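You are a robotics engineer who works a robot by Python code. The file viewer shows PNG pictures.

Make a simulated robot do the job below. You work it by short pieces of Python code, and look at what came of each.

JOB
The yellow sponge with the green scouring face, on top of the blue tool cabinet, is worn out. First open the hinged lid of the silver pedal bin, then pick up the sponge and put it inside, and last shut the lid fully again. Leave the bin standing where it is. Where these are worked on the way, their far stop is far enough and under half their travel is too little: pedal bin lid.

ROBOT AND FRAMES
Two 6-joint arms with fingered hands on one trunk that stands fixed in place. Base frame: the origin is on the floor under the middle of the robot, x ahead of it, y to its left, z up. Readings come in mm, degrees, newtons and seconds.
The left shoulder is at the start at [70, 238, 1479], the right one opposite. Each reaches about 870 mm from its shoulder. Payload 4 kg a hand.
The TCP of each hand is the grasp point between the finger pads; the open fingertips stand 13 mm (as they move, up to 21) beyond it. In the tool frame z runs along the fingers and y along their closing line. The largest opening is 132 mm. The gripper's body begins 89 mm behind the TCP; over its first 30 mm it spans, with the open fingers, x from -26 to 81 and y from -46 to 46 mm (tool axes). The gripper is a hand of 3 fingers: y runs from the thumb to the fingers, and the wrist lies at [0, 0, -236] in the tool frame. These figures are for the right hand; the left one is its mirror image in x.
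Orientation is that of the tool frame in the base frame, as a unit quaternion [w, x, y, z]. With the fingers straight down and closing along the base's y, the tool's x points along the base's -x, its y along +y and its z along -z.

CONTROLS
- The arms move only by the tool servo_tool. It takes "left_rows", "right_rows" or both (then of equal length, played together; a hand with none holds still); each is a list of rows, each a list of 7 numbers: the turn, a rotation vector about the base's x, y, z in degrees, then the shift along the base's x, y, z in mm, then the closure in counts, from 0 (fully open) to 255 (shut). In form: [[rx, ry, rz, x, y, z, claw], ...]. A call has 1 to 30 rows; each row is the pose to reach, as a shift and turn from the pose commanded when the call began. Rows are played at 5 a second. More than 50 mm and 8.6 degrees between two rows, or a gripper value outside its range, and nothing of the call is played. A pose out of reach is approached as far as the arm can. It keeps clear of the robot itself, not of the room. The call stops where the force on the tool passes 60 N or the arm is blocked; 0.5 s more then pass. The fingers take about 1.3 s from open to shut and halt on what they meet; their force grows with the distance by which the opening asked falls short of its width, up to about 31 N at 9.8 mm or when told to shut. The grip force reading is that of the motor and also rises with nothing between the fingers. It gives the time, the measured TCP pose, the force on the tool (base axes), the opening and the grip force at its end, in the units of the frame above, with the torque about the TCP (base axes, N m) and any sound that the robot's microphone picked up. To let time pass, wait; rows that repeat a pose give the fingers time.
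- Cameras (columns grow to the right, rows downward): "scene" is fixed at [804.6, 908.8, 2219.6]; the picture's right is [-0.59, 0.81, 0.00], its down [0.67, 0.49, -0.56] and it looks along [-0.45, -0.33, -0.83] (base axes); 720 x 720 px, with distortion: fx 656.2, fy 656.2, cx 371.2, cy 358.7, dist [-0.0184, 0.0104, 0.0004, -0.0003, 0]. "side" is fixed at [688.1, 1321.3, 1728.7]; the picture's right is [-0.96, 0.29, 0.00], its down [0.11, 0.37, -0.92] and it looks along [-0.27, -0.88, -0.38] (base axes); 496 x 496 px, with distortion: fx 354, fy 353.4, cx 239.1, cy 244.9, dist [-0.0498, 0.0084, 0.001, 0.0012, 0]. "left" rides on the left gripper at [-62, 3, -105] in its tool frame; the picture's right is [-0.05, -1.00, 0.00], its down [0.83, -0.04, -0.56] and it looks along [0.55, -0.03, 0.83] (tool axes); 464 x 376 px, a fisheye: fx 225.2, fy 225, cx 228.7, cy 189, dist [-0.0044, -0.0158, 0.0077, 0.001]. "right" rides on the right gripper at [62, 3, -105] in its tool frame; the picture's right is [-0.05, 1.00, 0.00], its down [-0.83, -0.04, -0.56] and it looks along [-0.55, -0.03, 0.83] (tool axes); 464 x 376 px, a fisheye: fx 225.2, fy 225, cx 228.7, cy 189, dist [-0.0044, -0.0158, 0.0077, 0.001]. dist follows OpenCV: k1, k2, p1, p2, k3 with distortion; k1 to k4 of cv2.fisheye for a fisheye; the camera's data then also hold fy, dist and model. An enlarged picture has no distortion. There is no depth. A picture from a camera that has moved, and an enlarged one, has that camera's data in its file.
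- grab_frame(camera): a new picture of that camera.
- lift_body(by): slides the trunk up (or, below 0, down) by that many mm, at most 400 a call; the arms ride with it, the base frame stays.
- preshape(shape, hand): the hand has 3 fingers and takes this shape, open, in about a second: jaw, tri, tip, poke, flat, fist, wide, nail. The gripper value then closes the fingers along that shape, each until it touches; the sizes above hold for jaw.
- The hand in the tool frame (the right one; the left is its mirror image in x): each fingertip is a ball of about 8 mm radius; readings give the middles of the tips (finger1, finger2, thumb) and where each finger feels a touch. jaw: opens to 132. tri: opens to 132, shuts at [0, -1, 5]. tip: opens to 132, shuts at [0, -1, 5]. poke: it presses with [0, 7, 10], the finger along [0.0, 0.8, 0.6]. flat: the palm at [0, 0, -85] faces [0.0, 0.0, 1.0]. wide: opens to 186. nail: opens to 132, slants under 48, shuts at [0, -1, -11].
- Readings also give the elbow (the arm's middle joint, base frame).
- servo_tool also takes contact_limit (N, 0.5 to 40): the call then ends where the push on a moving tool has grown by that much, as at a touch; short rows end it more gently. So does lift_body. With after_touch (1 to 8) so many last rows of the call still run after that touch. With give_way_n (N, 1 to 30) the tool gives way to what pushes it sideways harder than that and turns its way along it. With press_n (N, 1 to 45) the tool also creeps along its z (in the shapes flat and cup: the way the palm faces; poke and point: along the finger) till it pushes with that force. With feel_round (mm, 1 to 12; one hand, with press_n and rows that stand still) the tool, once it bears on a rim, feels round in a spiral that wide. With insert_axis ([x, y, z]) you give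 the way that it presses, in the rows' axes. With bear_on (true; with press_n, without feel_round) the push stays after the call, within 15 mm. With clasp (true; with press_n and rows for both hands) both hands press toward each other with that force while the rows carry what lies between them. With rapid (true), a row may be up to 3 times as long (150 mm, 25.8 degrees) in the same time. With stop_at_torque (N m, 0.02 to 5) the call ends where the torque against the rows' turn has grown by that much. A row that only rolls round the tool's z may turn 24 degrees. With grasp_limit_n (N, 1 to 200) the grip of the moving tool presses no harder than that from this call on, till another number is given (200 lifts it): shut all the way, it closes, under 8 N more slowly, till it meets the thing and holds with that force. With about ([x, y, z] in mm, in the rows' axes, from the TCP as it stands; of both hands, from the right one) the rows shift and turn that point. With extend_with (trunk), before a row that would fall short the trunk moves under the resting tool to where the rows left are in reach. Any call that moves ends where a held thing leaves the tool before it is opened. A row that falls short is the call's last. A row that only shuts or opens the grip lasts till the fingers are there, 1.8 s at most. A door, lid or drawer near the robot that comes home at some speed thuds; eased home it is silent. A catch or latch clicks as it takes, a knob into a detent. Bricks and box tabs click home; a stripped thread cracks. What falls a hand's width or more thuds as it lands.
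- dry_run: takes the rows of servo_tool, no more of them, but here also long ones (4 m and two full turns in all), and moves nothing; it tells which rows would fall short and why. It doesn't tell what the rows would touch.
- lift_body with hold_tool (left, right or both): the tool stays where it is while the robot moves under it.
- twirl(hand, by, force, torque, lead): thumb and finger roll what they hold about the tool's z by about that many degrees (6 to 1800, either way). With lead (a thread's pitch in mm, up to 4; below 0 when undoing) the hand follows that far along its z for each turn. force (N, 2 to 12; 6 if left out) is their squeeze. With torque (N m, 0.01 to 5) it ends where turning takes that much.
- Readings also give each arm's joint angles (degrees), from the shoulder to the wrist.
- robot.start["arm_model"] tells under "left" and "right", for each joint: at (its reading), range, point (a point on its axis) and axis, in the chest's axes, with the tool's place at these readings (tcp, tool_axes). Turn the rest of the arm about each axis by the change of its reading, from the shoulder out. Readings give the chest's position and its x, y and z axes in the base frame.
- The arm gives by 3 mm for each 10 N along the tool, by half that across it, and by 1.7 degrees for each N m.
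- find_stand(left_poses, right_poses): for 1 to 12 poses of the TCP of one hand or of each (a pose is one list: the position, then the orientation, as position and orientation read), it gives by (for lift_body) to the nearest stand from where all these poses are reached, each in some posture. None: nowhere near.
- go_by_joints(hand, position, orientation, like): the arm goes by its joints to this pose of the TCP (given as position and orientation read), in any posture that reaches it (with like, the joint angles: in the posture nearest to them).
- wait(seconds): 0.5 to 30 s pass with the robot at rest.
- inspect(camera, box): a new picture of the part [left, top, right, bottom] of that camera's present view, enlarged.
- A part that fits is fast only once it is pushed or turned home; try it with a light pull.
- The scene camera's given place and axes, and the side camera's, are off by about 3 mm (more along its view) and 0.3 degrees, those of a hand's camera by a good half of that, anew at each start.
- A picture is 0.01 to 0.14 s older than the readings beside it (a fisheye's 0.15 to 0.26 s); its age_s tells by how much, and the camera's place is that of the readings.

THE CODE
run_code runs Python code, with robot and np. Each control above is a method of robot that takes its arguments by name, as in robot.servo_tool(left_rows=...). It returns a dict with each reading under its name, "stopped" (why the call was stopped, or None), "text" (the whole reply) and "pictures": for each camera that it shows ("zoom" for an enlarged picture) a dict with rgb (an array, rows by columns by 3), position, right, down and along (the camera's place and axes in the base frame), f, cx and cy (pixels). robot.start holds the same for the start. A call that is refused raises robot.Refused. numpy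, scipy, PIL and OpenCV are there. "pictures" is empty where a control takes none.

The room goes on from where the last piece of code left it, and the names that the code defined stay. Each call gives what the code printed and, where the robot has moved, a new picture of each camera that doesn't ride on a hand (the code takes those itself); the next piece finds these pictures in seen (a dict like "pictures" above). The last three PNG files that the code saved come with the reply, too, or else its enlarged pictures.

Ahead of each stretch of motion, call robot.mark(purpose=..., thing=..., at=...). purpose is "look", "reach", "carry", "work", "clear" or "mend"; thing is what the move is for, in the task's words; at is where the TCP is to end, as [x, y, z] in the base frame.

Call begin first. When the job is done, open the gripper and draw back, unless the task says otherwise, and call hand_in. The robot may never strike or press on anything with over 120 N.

Request:
begin()

```text
The code runs in /workdir/runs/start0.
clock: 0.0
left_position: [361.9, 506.0, 1646.3]
left_orientation: [0.0, -0.001, 1.0, -0.001]
left_force: [0.0, -0.1, -0.6]
left_torque: [-0.06, 0.02, 0.01]
left_finger_gap: 131.8
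left_grip_force: 0.1
left_shape: jaw
left_fingertips: [[-12.1, 73.8, 5.4], [11.6, 74.6, 3.9], [0.2, -75.0, 4.2]]
left_joint angles: [3.1, 145.5, 0.0, 67.1, -37.5, 111.7, -103.8]
left_elbow: [84.3, 419.4, 1747.2]
right_position: [655.4, -236.2, 1159.1]
right_orientation: [-0.001, 0.0, 1.0, -0.001]
right_force: [0.1, -0.1, 0.8]
right_torque: [0.02, 0.02, -0.01]
right_finger_gap: 131.9
right_grip_force: 0.1
right_shape: jaw
right_fingertips: [[11.7, 74.4, 4.8], [-11.9, 73.9, 4.6], [0.1, -75.0, 4.1]]
right_joint angles: [54.1, 0.0, 0.0, 56.4, 0.0, -110.4, -90.0]
right_elbow: [345.6, -238.6, 1318.5]
trunk travel left (down, up): [-925.0, 15.0]
chest position: [4.3, 1.4, 1479.3]
chest axes: [[1.0, 0.0, -0.0026], [0.0, 1.0, -0.0009], [0.0026, 0.0009, 1.0]]
at 0 s; pictures: scene, side
```

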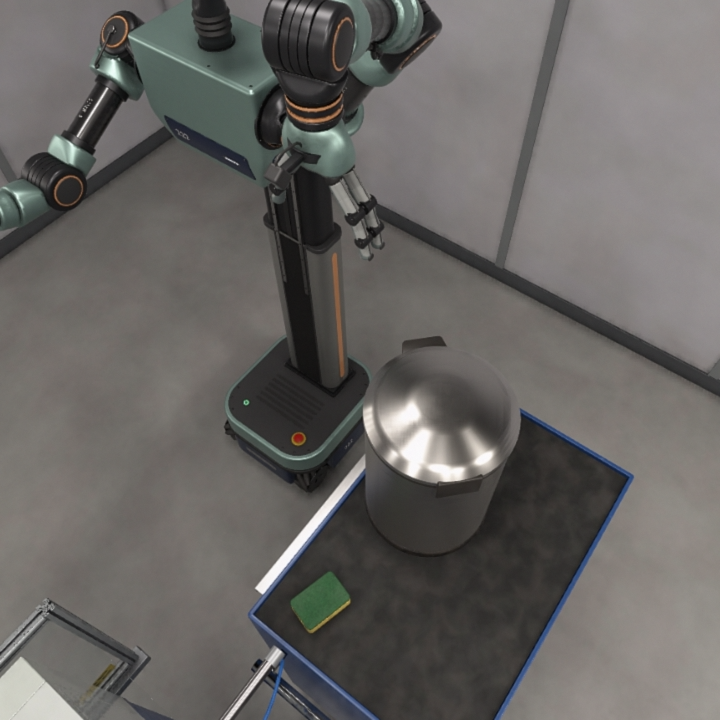

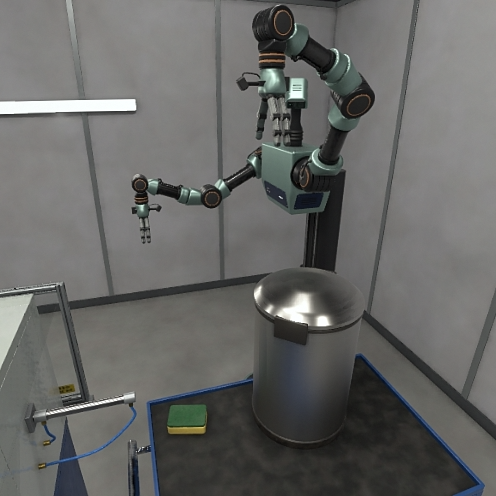

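```python
import numpy as np, cv2
from PIL import Image
print(robot.start.keys())
for k,v in robot.start['pictures'].items():
    print(k,{a:b for a,b in v.items() if a!='rgb'})
print(robot.start['arm_model'])
z1=robot.inspect(camera='scene',box=[340,320,560,570])
z2=robot.inspect(camera='side',box=[230,250,390,460])
print(z1['text']);print({a:b for a,b in z1['pictures']['zoom'].items() if a!='rgb'})
z3=robot.grab_frame(camera='left')
Image.fromarray(z1['pictures']['zoom']['rgb']).save('a.png')
Image.fromarray(z2['pictures']['zoom']['rgb']).save('b.png')
Image.fromarray(z3['pictures']['left']['rgb']).resize((928,752),Image.LANCZOS).save('c.png')
print({a:b for a,b in z3['pictures']['left'].items() if a!='rgb'})
```

```text
dict_keys(['stopped', 'text', 'clock', 'left_position', 'left_orientation', 'left_force', 'left_torque', 'left_finger_gap', 'left_grip_force', 'left_shape', 'left_fingertips', 'left_joint angles', 'left_elbow', 'right_position', 'right_orientation', 'right_force', 'right_torque', 'right_finger_gap', 'right_grip_force', 'right_shape', 'right_fingertips', 'right_joint angles', 'right_elbow', 'trunk travel left (down, up)', 'chest position', 'chest axes', 'pictures', 'arm_model'])
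scene {'position': array([ 804.6,  908.8, 2219.6]), 'right': array([-0.5898,  0.8075,  0.    ]), 'down': array([ 0.6716,  0.4905, -0.5552]), 'along': array([-0.4484, -0.3275, -0.8317]), 'f': 656.2, 'cx': 371.2, 'cy': 358.7, 'fy': 656.2, 'dist': array([-0.0184,  0.0104,  0.0004, -0.0003,  0.    ]), 'model': 'radial', 'age_s': 0.028}
right {'position': array([ 595.2, -233.9, 1266.3]), 'right': array([ 5.210e-02,  9.986e-01, -5.000e-04]), 'down': array([ 0.8313, -0.0431,  0.5542]), 'along': array([ 0.5534, -0.0293, -0.8324]), 'f': 225.2, 'cx': 228.7, 'cy': 189.0, 'fy': 225.0, 'dist': array([-0.0044, -0.0158,  0.0077,  0.001 ]), 'model': 'fisheye', 'age_s': 0.218}
left {'position': array([ 425. ,  508.6, 1750.7]), 'right': array([ 0.0514, -0.9987,  0.0021]), 'down': array([-0.8305, -0.0415,  0.5554]), 'along': array([-0.5546, -0.0302, -0.8316]), 'f': 225.2, 'cx': 228.7, 'cy': 189.0, 'fy': 225.0, 'dist': array([-0.0044, -0.0158,  0.0077,  0.001 ]), 'model': 'fisheye', 'age_s': 0.233}
side {'position': array([ 688.1, 1321.3, 1728.7]), 'right': array([-0.9555,  0.295 ,  0.    ]), 'down': array([ 0.1133,  0.3668, -0.9234]), 'along': array([-0.2724, -0.8823, -0.3839]), 'f': 354.0, 'cx': 239.1, 'cy': 244.9, 'fy': 353.4, 'dist': array([-0.0498,  0.0084,  0.001 ,  0.0012,  0.    ]), 'model': 'radial', 'age_s': 0.022}
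{'left': {'at': [3.14, 145.48, 0.0, 67.05, -37.52, 111.66, -103.79], 'range': [[-66.0, 170.0], [-23.0, 147.0], [0.0, 0.0], [2.0, 144.0], [-164.0, 164.0], [-115.0, 115.0], [-172.0, 172.0]], 'point': [[66.1, 166.6, 0.8], [66.1, 236.4, 0.8], [61.5, 290.8, 80.0], [80.8, 417.8, 266.4], [158.8, 455.7, 326.1], [352.0, 503.0, 406.3], [352.3, 503.1, 351.3]], 'axis': [[0.0, -1.0, -0.0009], [0.9983, 0.0, 0.0574], [0.0, 0.0, 0.0], [0.0325, 0.8244, -0.565], [-0.9009, -0.2206, -0.3738], [-0.2378, 0.9713, -0.0002], [-0.0049, -0.001, 1.0]], 'slides': [False, False, False, False, False, False, False], 'tcp': [353.2, 503.2, 169.9], 'tool_axes': [[-1.0, 0.0006, -0.0049], [0.0006, 1.0, 0.001], [0.0049, 0.001, -1.0]]}, 'right': {'at': [54.1, 0.0, 0.0, 56.43, 0.0, -110.44, -89.99], 'range': [[-66.0, 170.0], [-23.0, 147.0], [0.0, 0.0], [2.0, 144.0], [-164.0, 164.0], [-115.0, 115.0], [-172.0, 172.0]], 'point': [[66.1, -169.2, 0.5], [66.1, -239.0, 0.4], [144.1, -238.9, -55.8], [343.7, -238.8, -162.6], [448.8, -238.8, -154.9], [649.4, -238.9, -79.1], [649.7, -238.9, -134.1]], 'axis': [[0.0, -1.0, -0.0009], [-0.5842, 0.0007, -0.8116], [0.0, 0.0, 0.0], [0.0, -1.0, -0.0009], [0.9356, -0.0003, 0.3532], [0.0, -1.0, -0.0008], [0.0042, 0.0008, -1.0]], 'slides': [False, False, False, False, False, False, False], 'tcp': [650.4, -238.7, -315.5], 'tool_axes': [[-1.0, 0.0002, -0.0042], [0.0002, 1.0, 0.0008], [0.0042, 0.0008, -1.0]]}}
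2.87 times; it has an f, cx and cy of its own
{'position': array([ 804.6,  908.8, 2219.6]), 'right': array([-0.5898,  0.8075,  0.    ]), 'down': array([ 0.6716,  0.4905, -0.5552]), 'along': array([-0.4484, -0.3275, -0.8317]), 'f': 1884.8, 'cx': 132.8, 'cy': 111.3, 'age_s': 0.028}
{'position': array([ 425. ,  508.6, 1750.7]), 'right': array([ 0.0514, -0.9987,  0.0021]), 'down': array([-0.8305, -0.0415,  0.5554]), 'along': array([-0.5546, -0.0302, -0.8316]), 'f': 225.2, 'cx': 228.7, 'cy': 189.0, 'fy': 225.0, 'dist': array([-0.0044, -0.0158,  0.0077,  0.001 ]), 'model': 'fisheye', 'age_s': 0.233}
at 0 s; pictures: a.png, b.png, c.png
```

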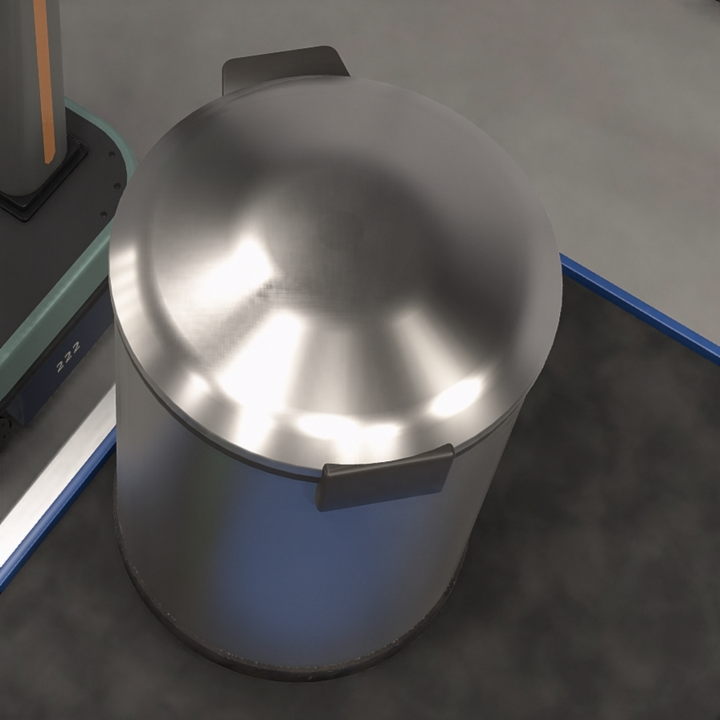

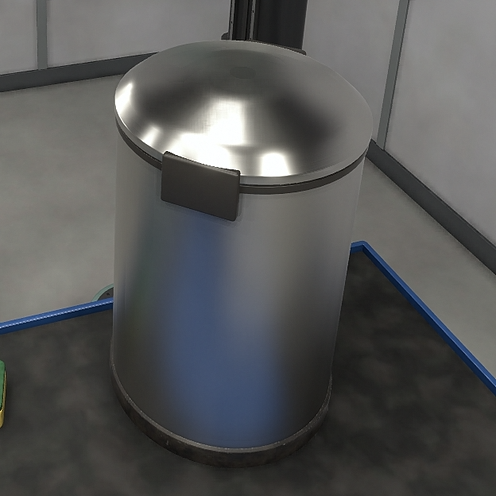

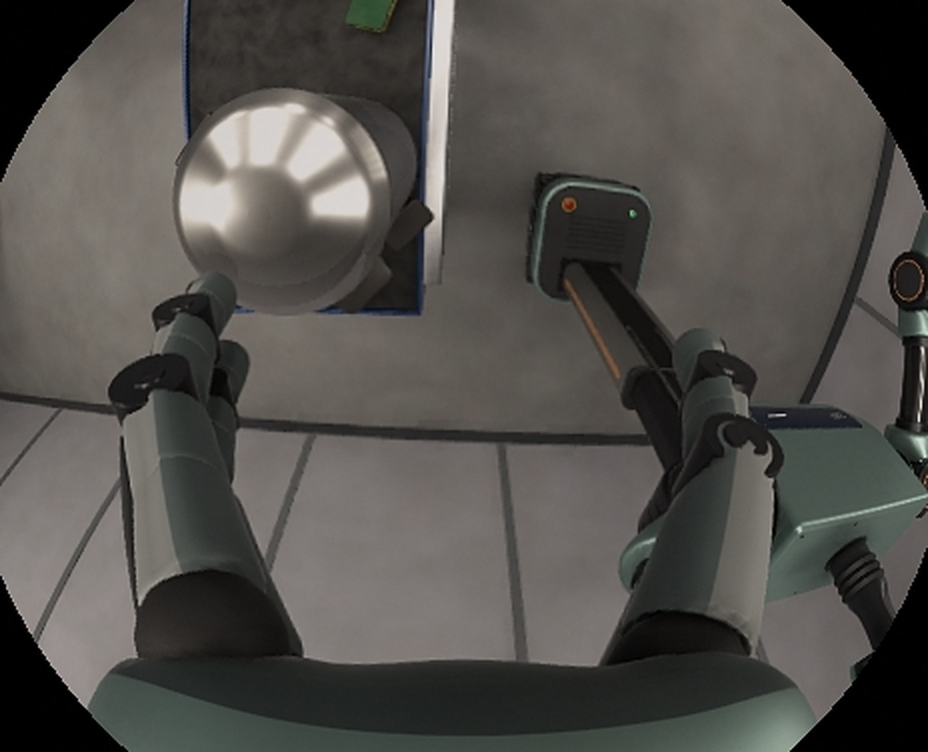

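```python
def ray(cam,u,v):
    fx=cam['f'];fy=cam.get('fy',fx)
    K=np.array([[fx,0,cam['cx']],[0,fy,cam['cy']],[0,0,1.]])
    p=np.array([[[u,v]]],float)
    m=cam.get('model')
    if m=='fisheye': n=cv2.fisheye.undistortPoints(p,K,np.array(cam['dist'],float))[0,0]
    elif m=='radial': n=cv2.undistortPoints(p,K,np.array(cam['dist'],float))[0,0]
    else: n=np.array([(u-cam['cx'])/fx,(v-cam['cy'])/fy])
    d=n[0]*np.array(cam['right'])+n[1]*np.array(cam['down'])+np.array(cam['along'])
    return np.array(cam['position'],float),d/np.linalg.norm(d)
def proj(cam,P):
    P=np.atleast_2d(np.array(P,float))-np.array(cam['position'])
    X=np.stack([P@cam['right'],P@cam['down'],P@cam['along']],1)
    fx=cam['f'];fy=cam.get('fy',fx)
    K=np.array([[fx,0,cam['cx']],[0,fy,cam['cy']],[0,0,1.]])
    m=cam.get('model')
    if m=='fisheye':
        r=np.hypot(X[:,0],X[:,1]);th=np.arctan2(r,X[:,2]);k=cam['dist']
        td=th*(1+k[0]*th**2+k[1]*th**4+k[2]*th**6+k[3]*th**8)
        s=td/np.maximum(r,1e-9)
        return np.stack([fx*X[:,0]*s+cam['cx'],fy*X[:,1]*s+cam['cy']],1)
    d=np.array(cam['dist'],float) if m=='radial' else np.zeros(5)
    return cv2.projectPoints(X,np.zeros(3),np.zeros(3),K,d)[0][:,0]
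def tri(*obs):
    A=np.zeros((3,3));b=np.zeros(3);rs=[]
    for c,u,v in obs:
        o,d=ray(c,u,v);M=np.eye(3)-np.outer(d,d);A+=M;b+=M@o;rs.append((o,M))
    P=np.linalg.solve(A,b)
    return P,[round(float(np.linalg.norm(M@(P-o))),1) for o,M in rs]
def onz(cam,u,v,z):
    o,d=ray(cam,u,v);return o+d*(z-o[2])/d[2]
def zoom(camera,box,name=None,size=None):
    z=robot.inspect(camera=camera,box=box)['pictures']['zoom']
    if name:
        im=Image.fromarray(z['rgb'])
        im.save(name)
    return z
np.set_printoptions(precision=1,suppress=True)
S1=z1['pictures']['zoom'];D1=z2['pictures']['zoom'];L0=z3['pictures']['left']
S2=zoom('scene',[380,310,500,430],'a.png')
D2=zoom('side',[245,255,370,380],'b.png')
L1=zoom('left',[130,60,250,180],'c.png')
print(S2['rgb'].shape,D2['rgb'].shape,L1['rgb'].shape)
```

```text
(720, 720, 3) (496, 496, 3) (464, 464, 3)
at 0 s; pictures: a.png, b.png, c.png
```

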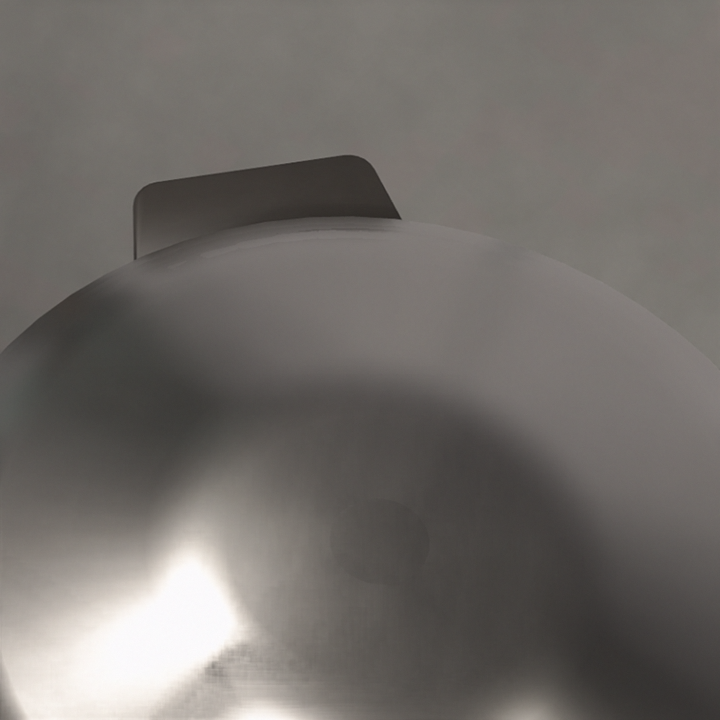

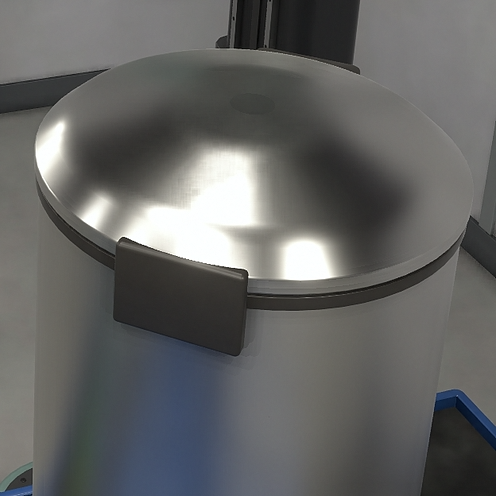

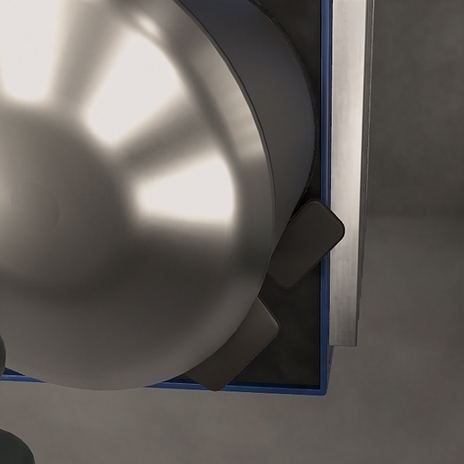

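```python
# top centre of the dome
print('top',tri((S2,380,541),(D2,252,103)))
# hinge block
print('hinge top corners',tri((S1,325,465),(D2,119,239)),tri((S1,452,445),(D2,246,271)))
print('hinge low corners',tri((S1,319,511),(D2,114,320)),tri((S1,441,492),(D2,240,355)))
# tab corners
print('tab',tri((S2,137,189),(L1,281,326)),tri((S2,360,154),(L1,217,393)))
print('tab2',tri((S2,137,189),(D2,217,38)),tri((S2,360,154),(D2,360,67)))
S3=zoom('scene',[270,550,390,670],'a.png')
D3=zoom('side',[145,380,230,465],'b.png')
L2=zoom('left',[170,100,230,160],'c.png')
```

```text
top (array([ 332.7,  700.6, 1350.6]), [0.0, 0.0])
hinge top corners (array([ 437.5,  761.4, 1319.2]), [0.9, 0.9]) (array([ 389.6,  808.4, 1320.6]), [0.0, 0.0])
hinge low corners (array([ 440.8,  765.2, 1271.2]), [0.0, 0.0]) (array([ 392.4,  812.3, 1272.2]), [1.3, 1.3])
tab (array([ 251. ,  568.5, 1299.1]), [3.1, 3.1]) (array([ 201.3,  614.2, 1299.7]), [1.2, 1.2])
tab2 (array([ 283. ,  581.9, 1335.3]), [11.9, 11.9]) (array([ 209.5,  619.4, 1315.2]), [0.6, 0.6])
at 0 s; pictures: a.png, b.png, c.png
```

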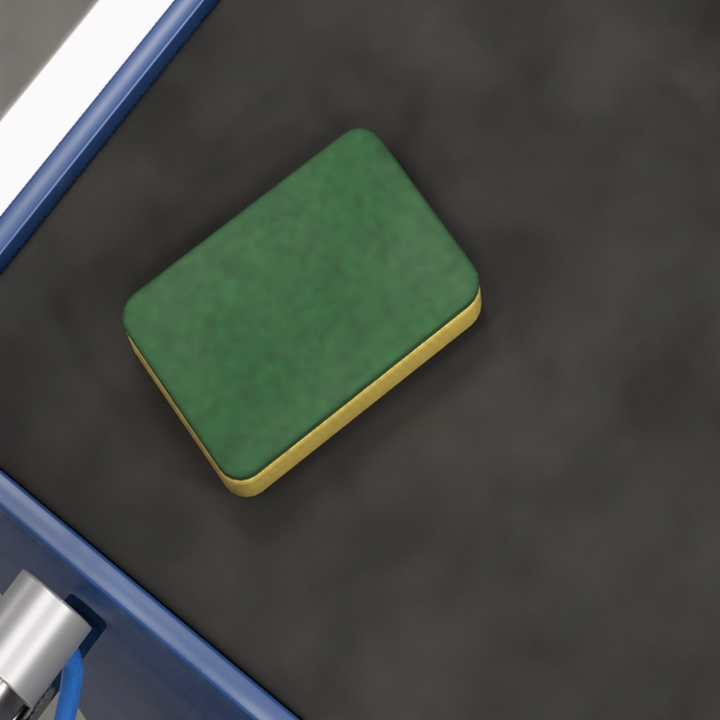

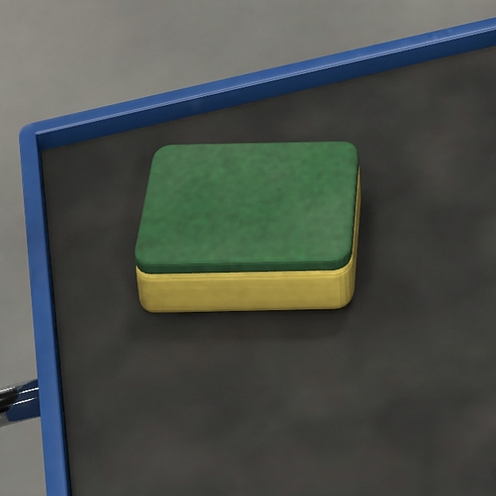

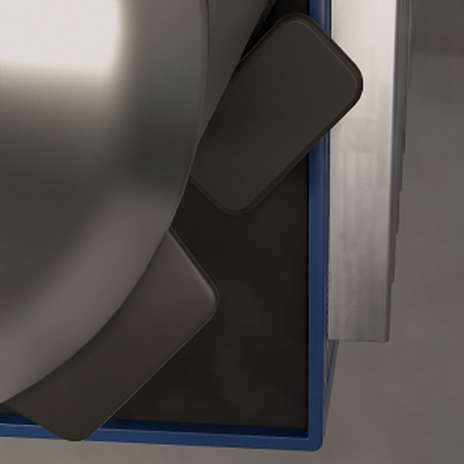

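```python
from scipy.optimize import least_squares
# sponge top corners (sharp-corner extrapolation)
sp=[tri((S3,117,311),(D3,156,143)),tri((S3,362,120),(D3,358,140)),tri((S3,485,285),(D3,352,259)),tri((S3,236,486),(D3,133,263))]
for s in sp: print(s)
spc=np.mean([s[0] for s in sp],0);print('sponge centre top',spc)
print('long',sp[1][0]-sp[0][0],sp[2][0]-sp[3][0],'short',sp[3][0]-sp[0][0],sp[2][0]-sp[1][0])
print('bottom corners',tri((S3,248,497),(D3,146,311)),tri((S3,480,315),(D3,351,304)))
# cabinet corners
Sc=robot.start['pictures']['scene'];Dc=robot.start['pictures']['side']
print('cab',tri((Sc,250,613),(Dc,148,401)),tri((Sc,633,477),(Dc,483,487)))
# rim fit: lid outer edge
obs=[(S1,[(110,255),(114,300),(130,345),(165,392),(215,437),(270,463),(315,472),(470,435),(520,398),(550,345),(562,285),(555,230),(530,175),(480,122),(420,88),(170,130),(130,185)]),
     (D2,[(35,160),(45,190),(75,225),(105,245),(260,290),(300,291),(350,287),(400,273),(440,252),(465,225),(474,190)])]
def res(p):
    out=[]
    for c,pts in obs:
        for u,v in pts:
            P=onz(c,u,v,p[2]);out.append(np.hypot(P[0]-p[0],P[1]-p[1])-p[3])
    return out
r=least_squares(res,[333,700,1315,120]);print(r.x,np.array(r.fun))
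for z in (1300,1305,1310,1315,1320):
    print(z,onz(S2,135,187,z),onz(S2,364,151,z),'|',onz(L2,224,296,z),onz(L2,76,450,z), '|', onz(D2,360,66,z))
D4=zoom('side',[290,255,350,295],'a.png')
S4=zoom('scene',[395,328,455,368],'b.png')
L3=zoom('left',[150,125,210,170],'c.png')
```

```text
(array([657.2, 618.4, 995.3]), [0.3, 0.3])
(array([567.9, 642.3, 993.1]), [0.1, 0.1])
(array([584.1, 702.6, 990.9]), [0.5, 0.5])
(array([674.4, 678.3, 993.2]), [0.4, 0.4])
sponge centre top [620.9 660.4 993.1]
long [-89.3  23.9  -2.1] [-90.3  24.2  -2.3] short [17.2 60.  -2.1] [16.2 60.3 -2.3]
bottom corners (array([671.2, 677.3, 961.7]), [0.3, 0.3]) (array([586.3, 702. , 963.2]), [1.4, 1.4])
cab (array([712.9, 568.7, 975.2]), [1.3, 1.3]) (array([  49.2, 1022.1,  969.1]), [0.1, 0.1])
[ 328.6  698.8 1310.8  124.8] [-1.1 -1.  -0.8 -1.6  0.5  1.3  0.8 -2.7 -0.5 -1.2 -0.6  0.4  1.8  2.8
  3.3 -0.9 -2.1  1.5  1.2  1.6  1.4  1.4  0.9  0.5 -1.2 -1.9 -2.3 -1.5]
1300 [ 247.9  568.8 1300. ] [ 198.6  614.8 1300. ] | [ 254.5  566.1 1300. ] [ 200.8  614.8 1300. ] | [ 190.1  591.9 1300. ]
1305 [ 250.9  570.6 1305. ] [ 201.9  616.4 1305. ] | [ 256.4  565.4 1305. ] [ 203.3  613.6 1305. ] | [ 195.9  600.4 1305. ]
1310 [ 254.   572.5 1310. ] [ 205.2  618.  1310. ] | [ 258.3  564.8 1310. ] [ 205.8  612.5 1310. ] | [ 201.7  608.9 1310. ]
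1315 [ 257.   574.3 1315. ] [ 208.5  619.6 1315. ] | [ 260.2  564.2 1315. ] [ 208.3  611.3 1315. ] | [ 207.5  617.4 1315. ]
1320 [ 260.   576.2 1320. ] [ 211.8  621.2 1320. ] | [ 262.1  563.5 1320. ] [ 210.8  610.1 1320. ] | [ 213.4  626.  1320. ]
at 0 s; pictures: a.png, b.png, c.png
```

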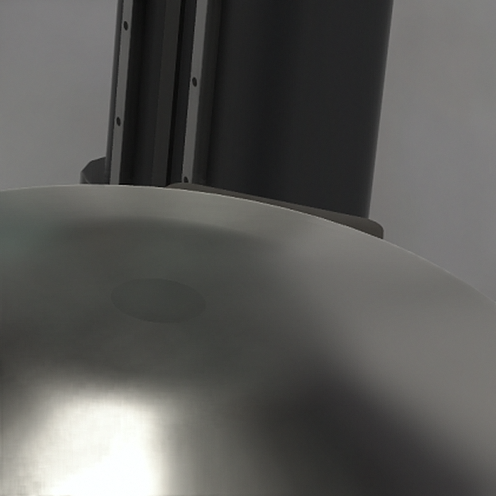

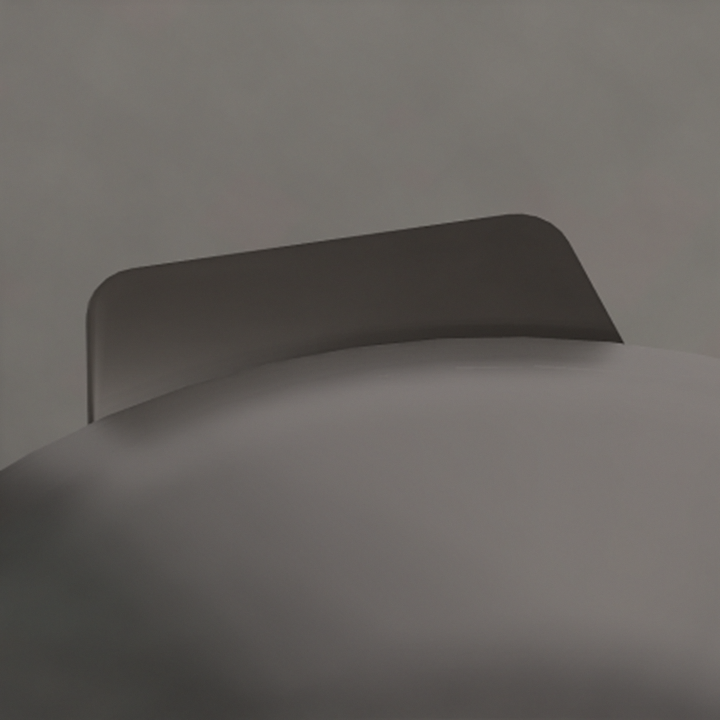

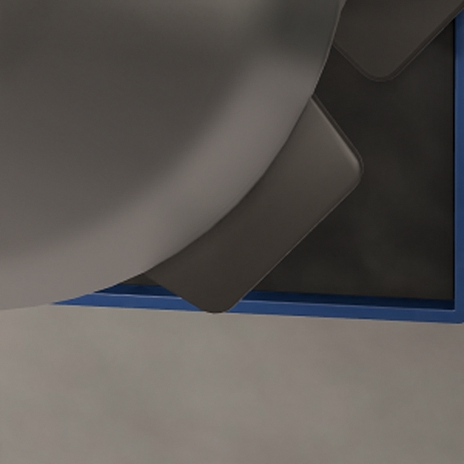

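```python
from scipy.spatial.transform import Rotation as Rot, Slerp
AM=robot.start['arm_model']['left']
q0=np.array(AM['at']);PT=np.array(AM['point']);AX=np.array(AM['axis']);RG=np.array(AM['range'])
print(np.array(AM['tool_axes']))
T0=np.array(AM['tcp']);R0=np.array(AM['tool_axes']).T
CH=np.array(robot.start['chest position']);CA=np.array(robot.start['chest axes']).T
J=[0,1,3,4,5,6]
def rv(a,ang):
    a=a/np.linalg.norm(a);K=np.array([[0,-a[2],a[1]],[a[2],0,-a[0]],[-a[1],a[0],0]])
    return np.eye(3)+np.sin(ang)*K+(1-np.cos(ang))*K@K
def fk(q,dz=0,full=False):
    R=np.eye(3);t=np.zeros(3);pts=[];axs=[]
    for k,j in enumerate(J):
        pts.append(R@PT[j]+t);axs.append(R@AX[j])
        Rj=rv(AX[j],np.radians(q[k]-q0[j]));tj=PT[j]-Rj@PT[j]
        t=R@tj+t;R=R@Rj
    o=CH+[0,0,dz]
    p=CA@(R@T0+t)+o;Rt=CA@R@R0
    if full: return p,Rt,np.array(pts)@CA.T+o,np.array(axs)@CA.T
    return p,Rt
lo=RG[J,0];hi=RG[J,1]
def ik(p,R,qs,dz=0,it=60):
    q=np.array(qs,float)
    for i in range(it):
        pp,Rr,pts,axs=fk(q,dz,True)
        e=np.r_[p-pp,200*Rot.from_matrix(R@Rr.T).as_rotvec()]
        if np.linalg.norm(e)<0.05: break
        Jm=np.vstack([np.cross(axs,pp-pts).T,200*axs.T])
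        dq=np.linalg.solve(Jm.T@Jm+25*np.eye(6),Jm.T@e)
        m=np.abs(dq).max()
        if m>0.3: dq*=0.3/m
        q=np.clip(q+np.degrees(dq),lo,hi)
    return q,np.linalg.norm(e)
def allik(p,R,dz=0):
    out=[]
    for q1,q2 in ((30,45),(-20,125)):
        for q5,q6 in ((-90,60),(90,60),(0,-60),(0,60),(-90,-60),(90,-60)):
            for q7 in (-100,100):
                q,e=ik(p,R,[q1,q2,80,q5,q6,q7],dz,40)
                if e<1 and not any(np.abs(q-o).max()<3 for o in out): out.append(q)
    return out
qS=np.array(robot.start['left_joint angles'])[J]
p,R,pts,axs=fk(qS,0,True);print(p,R,pts)
print(np.linalg.norm(pts[2]-pts[1]),np.linalg.norm(pts[4]-pts[2]))
Rr=robot.grab_frame(camera='right')['pictures']['right']
Image.fromarray(Rr['rgb']).resize((928,752),Image.LANCZOS).save('a.png')
zoom('scene',[260,130,420,290],'b.png')
zoom('side',[220,50,320,150],'c.png')
print(tri((Sc,47,603),(Dc,62,285)))
```

```text
[[-1.  0. -0.]
 [ 0.  1.  0.]
 [ 0.  0. -1.]]
[ 357.9  504.5 1647.5] [[-1.  0.  0.]
 [ 0.  1. -0.]
 [-0. -0. -1.]] [[  70.4  168.  1479.8]
 [  70.4  237.8 1479.7]
 [  86.   419.3 1745.2]
 [ 164.2  457.2 1804.5]
 [ 357.8  504.5 1883.9]
 [ 357.8  504.5 1828.9]]
321.97202514681607 316.8300016202785
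(array([ 892.4,  417.5, 1281.7]), [1.7, 1.7])
at 0 s; pictures: a.png, b.png, c.png
```

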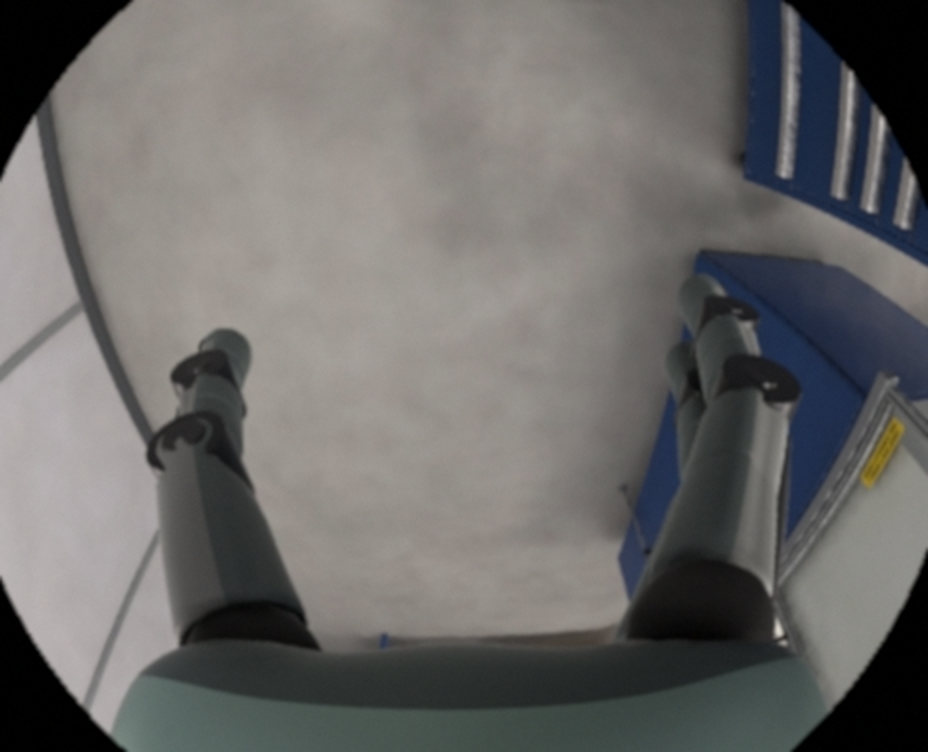

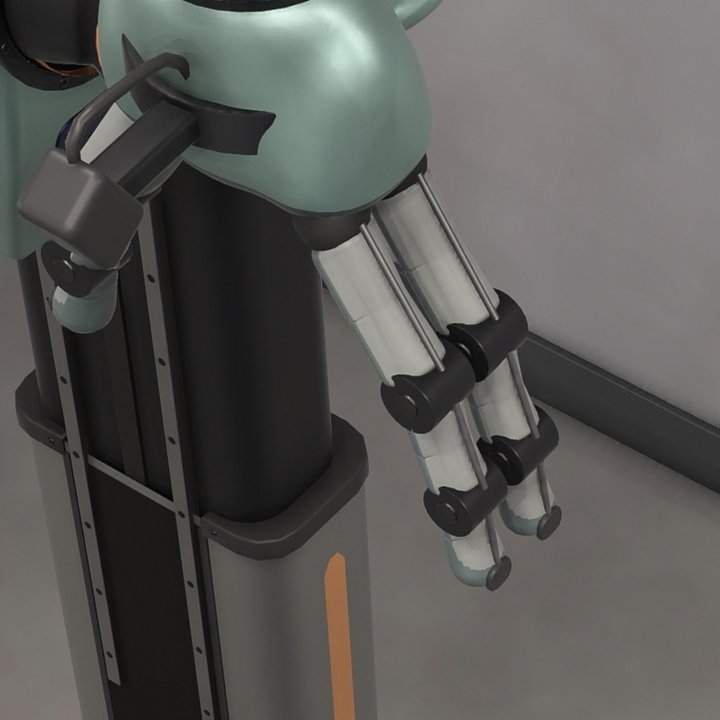

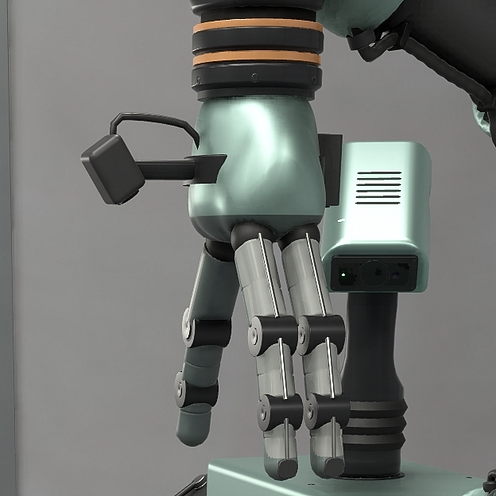

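```python
Z=np.array([0,0,1.])
az=np.radians(46.5);U=np.array([np.cos(az),np.sin(az),0]);H=np.cross(Z,U)
C=np.array([330,699,1312.])
HG=C+118*U
def lidR(th): return rv(H,np.radians(th))
def lidP(th,rad,lat,n=0): return HG+lidR(th)@(C-rad*U+lat*H+n*Z-HG)
def handR(th,al,tilt,roll=0,up=1):
    # al: yaw from hinge axis toward the bin; tilt>0: fingers point toward lid's upper side
    z=np.cos(np.radians(al))*H+np.sin(np.radians(al))*U
    y=up*Z;x=np.cross(y,z)
    R=np.c_[x,y,z]
    R=rv(np.cross(z,Z),np.radians(tilt))@R@rv(Z,np.radians(roll))
    return lidR(th)@R
import time
t=time.time()
for dz in (0,-120,-220):
  for up in (1,-1):
    print('dz',dz,'up',up)
    for th,al,tilt in ((0,20,0),(0,30,0),(0,45,0),(25,20,0),(25,30,0),(50,20,10),(50,30,10),(75,20,20),(75,30,20),(100,20,30),(100,10,30)):
        p=lidP(th,133,-18);R=handR(th,al,tilt,0,up)
        s=allik(p,R,dz)
        print('  ',th,al,tilt,[np.round(q).astype(int).tolist() for q in s])
    if time.time()-t>100: break
print(time.time()-t)
```

```text
dz 0 up 1
   0 20 0 []
   0 30 0 []
   0 45 0 []
   25 20 0 []
   25 30 0 []
   50 20 10 []
   50 30 10 []
   75 20 20 [[51, 50, 89, 132, 113, 151], [51, 50, 89, -48, -113, -29], [-16, 130, 89, 59, -106, 41], [-16, 130, 89, -122, 106, -139]]
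   75 30 20 [[-9, 128, 90, 63, -102, 41], [-9, 128, 90, -117, 102, -139]]
   100 20 30 [[79, 41, 51, 127, 94, 137], [79, 41, 51, -53, -94, -43], [-38, 139, 51, 80, -82, 4]]
   100 10 30 [[71, 42, 57, 125, 91, 134], [71, 42, 57, -55, -91, -46], [-38, 138, 57, 70, -84, 6]]
dz 0 up -1
   0 20 0 []
   0 30 0 []
   0 45 0 []
   25 20 0 []
   25 30 0 []
   50 20 10 []
   50 30 10 []
   75 20 20 [[-16, 130, 89, -122, 106, 41], [51, 50, 89, 132, 113, -29], [51, 50, 89, -48, -113, 151], [-16, 130, 89, 58, -106, -139]]
   75 30 20 [[-9, 128, 90, -117, 102, 41], [-9, 128, 90, 63, -102, -139]]
   100 20 30 [[-38, 139, 51, -100, 82, 4], [79, 41, 51, 127, 94, -43], [79, 41, 51, -53, -94, 137]]
   100 10 30 [[-37, 138, 57, -110, 84, 6], [71, 42, 57, 125, 91, -46], [71, 42, 57, -55, -91, 134]]
dz -120 up 1
   0 20 0 []
   0 30 0 []
   0 45 0 []
   25 20 0 []
   25 30 0 []
   50 20 10 []
   50 30 10 []
   75 20 20 [[77, 40, 76, 115, 102, 137], [77, 40, 76, -65, -102, -43], [-13, 140, 76, 65, -102, 26], [-13, 140, 76, -115, 102, -154]]
   75 30 20 [[83, 39, 74, 120, 106, 139], [83, 39, 74, -60, -106, -41], [-9, 141, 74, 72, -98, 26], [-9, 141, 74, -108, 98, -154]]
   100 20 30 []
   100 10 30 [[99, 35, 34, 108, 83, 131], [99, 35, 34, -72, -83, -49], [-41, 145, 34, 79, -81, -15], [-41, 145, 34, -101, 81, 165]]
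dz -120 up -1
   0 20 0 []
   0 30 0 []
   0 45 0 []
   25 20 0 []
   25 30 0 []
   50 20 10 []
   50 30 10 []
   75 20 20 [[-13, 140, 76, -115, 102, 26], [77, 40, 76, 115, 102, -43], [77, 40, 76, -65, -102, 137], [-13, 140, 76, 65, -102, -154]]
   75 30 20 [[-9, 141, 74, -108, 98, 26], [83, 39, 74, 120, 106, -41], [83, 39, 74, -60, -106, 139], [-9, 141, 74, 72, -98, -154]]
   100 20 30 []
   100 10 30 [[-40, 145, 34, -101, 81, -15], [99, 35, 34, 108, 83, -49], [99, 35, 34, -72, -83, 131], [-40, 145, 34, 79, -81, 165]]
dz -220 up 1
   0 20 0 []
   0 30 0 []
   0 45 0 []
   25 20 0 []
   25 30 0 []
   50 20 10 [[78, 37, 91, 103, 104, 144], [78, 37, 91, -77, -104, -36]]
   50 30 10 [[82, 36, 92, 109, 108, 142], [82, 36, 92, -71, -108, -38], [6, 144, 92, 69, -110, 48], [6, 144, 92, -112, 110, -132]]
   75 20 20 [[100, 31, 55, 102, 93, 136], [100, 31, 55, -78, -93, -44]]
   75 30 20 [[107, 30, 50, 106, 97, 139], [107, 30, 50, -74, -97, -41]]
   100 20 30 []
   100 10 30 []
dz -220 up -1
   0 20 0 []
   0 30 0 []
   0 45 0 []
   25 20 0 []
   25 30 0 []
   50 20 10 [[78, 37, 91, 103, 104, -36], [78, 37, 91, -77, -104, 144]]
   50 30 10 [[6, 144, 92, -112, 110, 48], [82, 36, 92, 109, 108, -38], [82, 36, 92, -71, -108, 142], [6, 144, 92, 69, -110, -132]]
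   75 20 20 [[100, 31, 55, 102, 93, -44], [100, 31, 55, -78, -93, 136]]
   75 30 20 [[107, 30, 50, 106, 97, -41], [107, 30, 50, -74, -97, 139]]
   100 20 30 []
   100 10 30 []
67.90444540977478
at 0 s; pictures: none, as the robot has not moved
```

```python
SH=CH+CA@np.array([66.1,236.4,0.8])
def Rx(a): c,s=np.cos(a),np.sin(a);return np.array([[1,0,0],[0,c,-s],[0,s,c]])
def Ry(a): c,s=np.cos(a),np.sin(a);return np.array([[c,0,s],[0,1,0],[-s,0,c]])
def Rz(a): c,s=np.cos(a),np.sin(a);return np.array([[c,-s,0],[s,c,0],[0,0,1]])
L1_=np.hypot(31,320.4);L2_=np.hypot(29,315.5);o1=np.arctan2(31,320.4);o2=np.arctan2(29,315.5)
def aik(p,R,dz=0):
    """returns list of (q1,q2,q4,bend,elbow,margin,branch,R_forearm)"""
    W=p-236*R[:,2]-(SH+[0,0,dz]);d=np.linalg.norm(W)
    c=(d*d-L1_**2-L2_**2)/(2*L1_*L2_)
    if abs(c)>1: return []
    q4=np.arccos(c)+o1+o2
    a=31+L2_*np.sin(q4-o2);b=320.4+L2_*np.cos(q4-o2)
    if b<=0 or abs(W[1])>b: return []
    out=[]
    for br in (0,1):
        q2=np.arcsin(W[1]/b)
        if br: q2=np.pi-q2
        q1=np.arctan2(W[2],W[0])-np.arctan2(-b*np.cos(q2),a);q1=(q1+np.pi*0.6)%(2*np.pi)-np.pi*0.6
        Ru=Ry(-q1)@Rx(q2);Rf=Ru@Ry(-q4)
        bend=np.degrees(np.arccos(np.clip(-Rf[:,2]@R[:,2],-1,1)))
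        Q=np.degrees([q1,q2,q4])
        m=min(Q[0]+66,170-Q[0],Q[1]+23,147-Q[1],144-Q[2],115-bend,abs(Q[1]-90),Q[2]-12)
        out.append(dict(q=Q,bend=bend,el=SH+[0,0,dz]+Ru@[31,0,-320.4],m=m,br=br,Rf=Rf))
    return out
print([(o['q'],o['bend'],o['el']) for o in aik(*fk(qS))])
for dz in (0,-150,-300,-400):
    print('=== dz',dz)
    for th in (0,20,40,60,80,100):
        rows=[]
        for tilt in (-60,-45,-30,-15,0,15,30,45,60):
            s=''
            for al in range(0,181,15):
                so=aik(lidP(th,133,-10),handR(th,al,tilt),dz)
                ok=[o['br'] for o in so if o['m']>2]
                s+={():'.',(0,):'d',(1,):'u',(0,1):'B'}[tuple(ok)]
            rows.append(s)
        print('%3d'%th,' '.join(rows))
```

```text
[(array([105.8,  34.6,  67.2]), np.float64(166.8670249182282), array([ 315.8,  419.8, 1581.1])), (array([  3.4, 145.4,  67.2]), np.float64(111.8460270919788), array([  85.9,  419.8, 1744.7]))]
=== dz 0
  0 ............. ............. ............. ............. ............. ............. ............. ............. .............
 20 ............. ............. ............. ............. ............. ............. ............. ............. .............
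 40 ............. ............. ............. ............. ............. ............. ............. ............. .............
 60 ............. ............. ....uuuu..... ...uuuu...... ...u......... ............. ............. ............. .............
 80 ............. ............. ............. ............. BBuuuu....... BBBuuuuuuuBBB BBuuuu....... ............. .............
100 ............. ............. ............. ............. ............. B............ BBBB......... BBBBBBBBBBB.. .BBBBBBB.....
=== dz -150
  0 ............. ............. ............. ............. ............. ............. ............. ............. .............
 20 ............. ............. ............. ............. ............. ............. ............. ............. .............
 40 ............. ............. .....uuu..... ............. ............. ............. ............. ............. .............
 60 ............. ............. ............. d...uuu...... dduuuuuuuuu.. ddBuuuuuu.... dduuuu....... ............. .............
 80 ............. ............. ............. ............. ............. BBdd......... BBBBBBuuuuBB. BBBBBBuuBB... ..BBBBB......
100 ............. ............. ............. ............. ............. ............. B............ BBB.......... BBBBBBB.BBBBB
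=== dz -300
  0 ............. ............. ............. ............. ............. ............. ............. ............. .............
 20 ............. .....uuuu.... ....uuuuuuu.. ...uuuu...... dd........... dd........... ............. ............. .............
 40 ............. ............. ............. dd....uuuu... ddd..uuuuuuu. ddBBuuuuuu... ddBBuuu...... ............. .............
 60 ............. ............. ............. ............. dd........... dddddd....... BBdddBuuuuuBB BBBBBBuuBBB.. .BBBBBBB.....
 80 ............. ............. ............. ............. ............. ............. dd........... Bdddd......BB BBBBBBBBBBBBB
100 ............. ............. ............. ............. ............. ............. ............. ............. d............
=== dz -400
  0 ....uuuuuu... ...uuuuuuuu.. ...uuuuu..uu. dd........... ddd.......... dd........... d............ ............. .............
 20 ............. ............. .......uuu... ddd...uuuuu.. dddd.uuuuuuuu dddBuuu...... dddB......... ............. .............
 40 ............. ............. ............. ............. ddddd........ ddddd..uuuuuu dddddBuuuuBBB BBBBBBBBB.... .............
 60 ............. ............. ............. ............. ............. d............ ddddd........ BddddddBBBBBB BBBBBBBBBBBBB
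 80 ............. ............. ............. ............. ............. ............. ............. d............ ddd.........B
100 ............. ............. ............. ............. ............. ............. ............. ............. .............
at 0 s; pictures: none, as the robot has not moved
```

```python
def dsol(p,R,dz):
    so=[o for o in aik(p,R,dz) if o['br']==0]
    return so[0] if so else None
for dz in (-100,-150,-200,-250,-300,-350,-400):
    print('=== dz',dz)
    for th in (0,10,20,30,40,50,60,70,80,90,100,110):
        s=''
        for al in (-5,5,15,25):
            ok=[]
            for tilt in range(-20,75,5):
                o=dsol(lidP(th,133,-18),handR(th,al,tilt),dz)
                if o and o['m']>3: ok.append(tilt)
            s+=' al%3d:%-9s'%(al,('%d..%d'%(ok[0],ok[-1]) if ok else '-'))
        print('%4d'%th,s)
def draw(cam,curves,name,scale=1):
    im=cam['rgb'].copy()
    if scale!=1: im=cv2.resize(im,None,fx=scale,fy=scale,interpolation=cv2.INTER_CUBIC)
    im=np.ascontiguousarray(im)
    for pts,col in curves:
        uv=(proj(cam,pts)+0.5)*scale-0.5
        cv2.polylines(im,[np.round(uv*16).astype(np.int32)],False,col,1,cv2.LINE_AA,4)
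    Image.fromarray(im).save(name)
def circ(c,r,R=np.eye(3)):
    a=np.linspace(0,2*np.pi,90);return np.array(c)+(r*np.c_[np.cos(a),np.sin(a),0*a])@R.T
def tabc(th,n=3,ro=144,w=34): return np.array([lidP(th,r,l,n) for r,l in ((116,-w),(ro,-w),(ro,w),(116,w))])
cur=[(circ(C,122),(255,0,0)),(circ([C[0],C[1],963],122),(0,255,0)),(tabc(0),(255,255,0))]
L4=zoom('left',[75,30,235,190])
draw(S1,cur,'a.png');draw(D1,cur,'b.png',1.5);draw(L4,cur,'c.png',1.6)
```

```text
=== dz -100
   0  al -5:-         al  5:-         al 15:-         al 25:-        
  10  al -5:-         al  5:-         al 15:-         al 25:-        
  20  al -5:-         al  5:-         al 15:-         al 25:-        
  30  al -5:-         al  5:-         al 15:-         al 25:-        
  40  al -5:-         al  5:-         al 15:-         al 25:-        
  50  al -5:10..10    al  5:-         al 15:-         al 25:-        
  60  al -5:-5..30    al  5:-5..30    al 15:10..20    al 25:-        
  70  al -5:-10..40   al  5:-10..40   al 15:-5..40    al 25:0..40    
  80  al -5:0..45     al  5:0..50     al 15:0..50     al 25:5..50    
  90  al -5:10..55    al  5:10..60    al 15:15..60    al 25:20..65   
 100  al -5:20..70    al  5:25..70    al 15:30..70    al 25:35..70   
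 110  al -5:30..70    al  5:40..70    al 15:45..70    al 25:55..70   
=== dz -150
   0  al -5:-         al  5:-         al 15:-         al 25:-        
  10  al -5:-         al  5:-         al 15:-         al 25:-        
  20  al -5:-         al  5:-         al 15:-         al 25:-        
  30  al -5:-         al  5:-         al 15:-         al 25:-        
  40  al -5:-         al  5:-         al 15:-         al 25:-        
  50  al -5:-5..30    al  5:0..25     al 15:10..15    al 25:-        
  60  al -5:-10..35   al  5:-10..35   al 15:-5..35    al 25:0..35    
  70  al -5:-5..45    al  5:-5..45    al 15:-5..45    al 25:-5..50   
  80  al -5:5..55     al  5:5..55     al 15:5..60     al 25:10..60   
  90  al -5:15..65    al  5:15..70    al 15:20..70    al 25:25..70   
 100  al -5:25..70    al  5:30..70    al 15:35..70    al 25:40..70   
 110  al -5:40..70    al  5:45..70    al 15:55..70    al 25:60..70   
=== dz -200
   0  al -5:-         al  5:-         al 15:-         al 25:-        
  10  al -5:-         al  5:-         al 15:-         al 25:-        
  20  al -5:-         al  5:-         al 15:-         al 25:-        
  30  al -5:-         al  5:-         al 15:-         al 25:-        
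  40  al -5:-5..25    al  5:-5..25    al 15:5..15     al 25:-        
  50  al -5:-15..35   al  5:-10..35   al 15:-10..35   al 25:0..30    
  60  al -5:-10..40   al  5:-10..45   al 15:-10..45   al 25:-5..45   
  70  al -5:0..50     al  5:0..55     al 15:0..55     al 25:0..55    
  80  al -5:5..60     al  5:10..65    al 15:15..70    al 25:15..70   
  90  al -5:20..70    al  5:20..70    al 15:25..70    al 25:30..70   
 100  al -5:30..70    al  5:35..70    al 15:45..70    al 25:50..70   
 110  al -5:50..70    al  5:60..70    al 15:70..70    al 25:-        
=== dz -250
   0  al -5:-         al  5:-         al 15:-         al 25:-        
  10  al -5:-         al  5:-         al 15:-         al 25:-        
  20  al -5:-         al  5:-         al 15:-         al 25:-        
  30  al -5:-5..25    al  5:-5..25    al 15:0..20     al 25:-        
  40  al -5:-15..35   al  5:-15..35   al 15:-10..35   al 25:-5..30   
  50  al -5:-15..40   al  5:-15..40   al 15:-10..45   al 25:-10..45  
  60  al -5:-5..50    al  5:-5..50    al 15:-5..50    al 25:-5..55   
  70  al -5:5..60     al  5:5..60     al 15:5..65     al 25:10..65   
  80  al -5:15..70    al  5:15..70    al 15:20..70    al 25:25..70   
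  90  al -5:25..70    al  5:30..70    al 15:35..70    al 25:40..70   
 100  al -5:40..70    al  5:45..70    al 15:55..70    al 25:60..70   
 110  al -5:70..70    al  5:-         al 15:-         al 25:-        
=== dz -300
   0  al -5:-         al  5:-         al 15:-         al 25:-        
  10  al -5:-         al  5:-         al 15:-         al 25:-        
  20  al -5:-10..25   al  5:-10..25   al 15:-5..20    al 25:5..10    
  30  al -5:-15..35   al  5:-15..35   al 15:-15..30   al 25:-10..30  
  40  al -5:-15..40   al  5:-15..40   al 15:-15..40   al 25:-10..40  
  50  al -5:-10..45   al  5:-10..50   al 15:-10..50   al 25:-10..50  
  60  al -5:0..55     al  5:0..60     al 15:0..60     al 25:5..65    
  70  al -5:10..70    al  5:10..70    al 15:15..70    al 25:20..70   
  80  al -5:20..70    al  5:25..70    al 15:30..70    al 25:35..70   
  90  al -5:30..70    al  5:40..70    al 15:45..70    al 25:50..70   
 100  al -5:50..70    al  5:60..70    al 15:70..70    al 25:-        
 110  al -5:-         al  5:-         al 15:-         al 25:-        
=== dz -350
   0  al -5:10..15    al  5:-         al 15:-         al 25:-        
  10  al -5:-10..30   al  5:-10..25   al 15:-10..20   al 25:-5..10   
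  20  al -5:-15..35   al  5:-15..35   al 15:-15..30   al 25:-15..30  
  30  al -5:-15..40   al  5:-20..40   al 15:-20..40   al 25:-15..40  
  40  al -5:-15..45   al  5:-15..50   al 15:-15..50   al 25:-15..50  
  50  al -5:-5..55    al  5:-5..55    al 15:-5..60    al 25:-5..60   
  60  al -5:5..70     al  5:10..70    al 15:10..70    al 25:10..70   
  70  al -5:15..70    al  5:20..70    al 15:25..70    al 25:25..70   
  80  al -5:30..70    al  5:35..70    al 15:40..70    al 25:45..70   
  90  al -5:45..70    al  5:50..70    al 15:60..70    al 25:65..70   
 100  al -5:-         al  5:-         al 15:-         al 25:-        
 110  al -5:-         al  5:-         al 15:-         al 25:-        
=== dz -400
   0  al -5:-10..35   al  5:-15..30   al 15:-15..20   al 25:-10..15  
  10  al -5:-15..35   al  5:-20..35   al 15:-20..30   al 25:-20..25  
  20  al -5:-20..40   al  5:-20..40   al 15:-20..40   al 25:-20..35  
  30  al -5:-15..45   al  5:-15..45   al 15:-20..45   al 25:-15..45  
  40  al -5:-5..55    al  5:-5..55    al 15:-10..55   al 25:-10..60  
  50  al -5:5..65     al  5:5..70     al 15:5..70     al 25:5..70    
  60  al -5:15..70    al  5:15..70    al 15:20..70    al 25:20..70   
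  70  al -5:25..70    al  5:30..70    al 15:35..70    al 25:35..70   
  80  al -5:40..70    al  5:45..70    al 15:50..70    al 25:55..70   
  90  al -5:60..70    al  5:-         al 15:-         al 25:-        
 100  al -5:-         al  5:-         al 15:-         al 25:-        
 110  al -5:-         al  5:-         al 15:-         al 25:-
at 0 s; pictures: a.png, b.png, c.png
```

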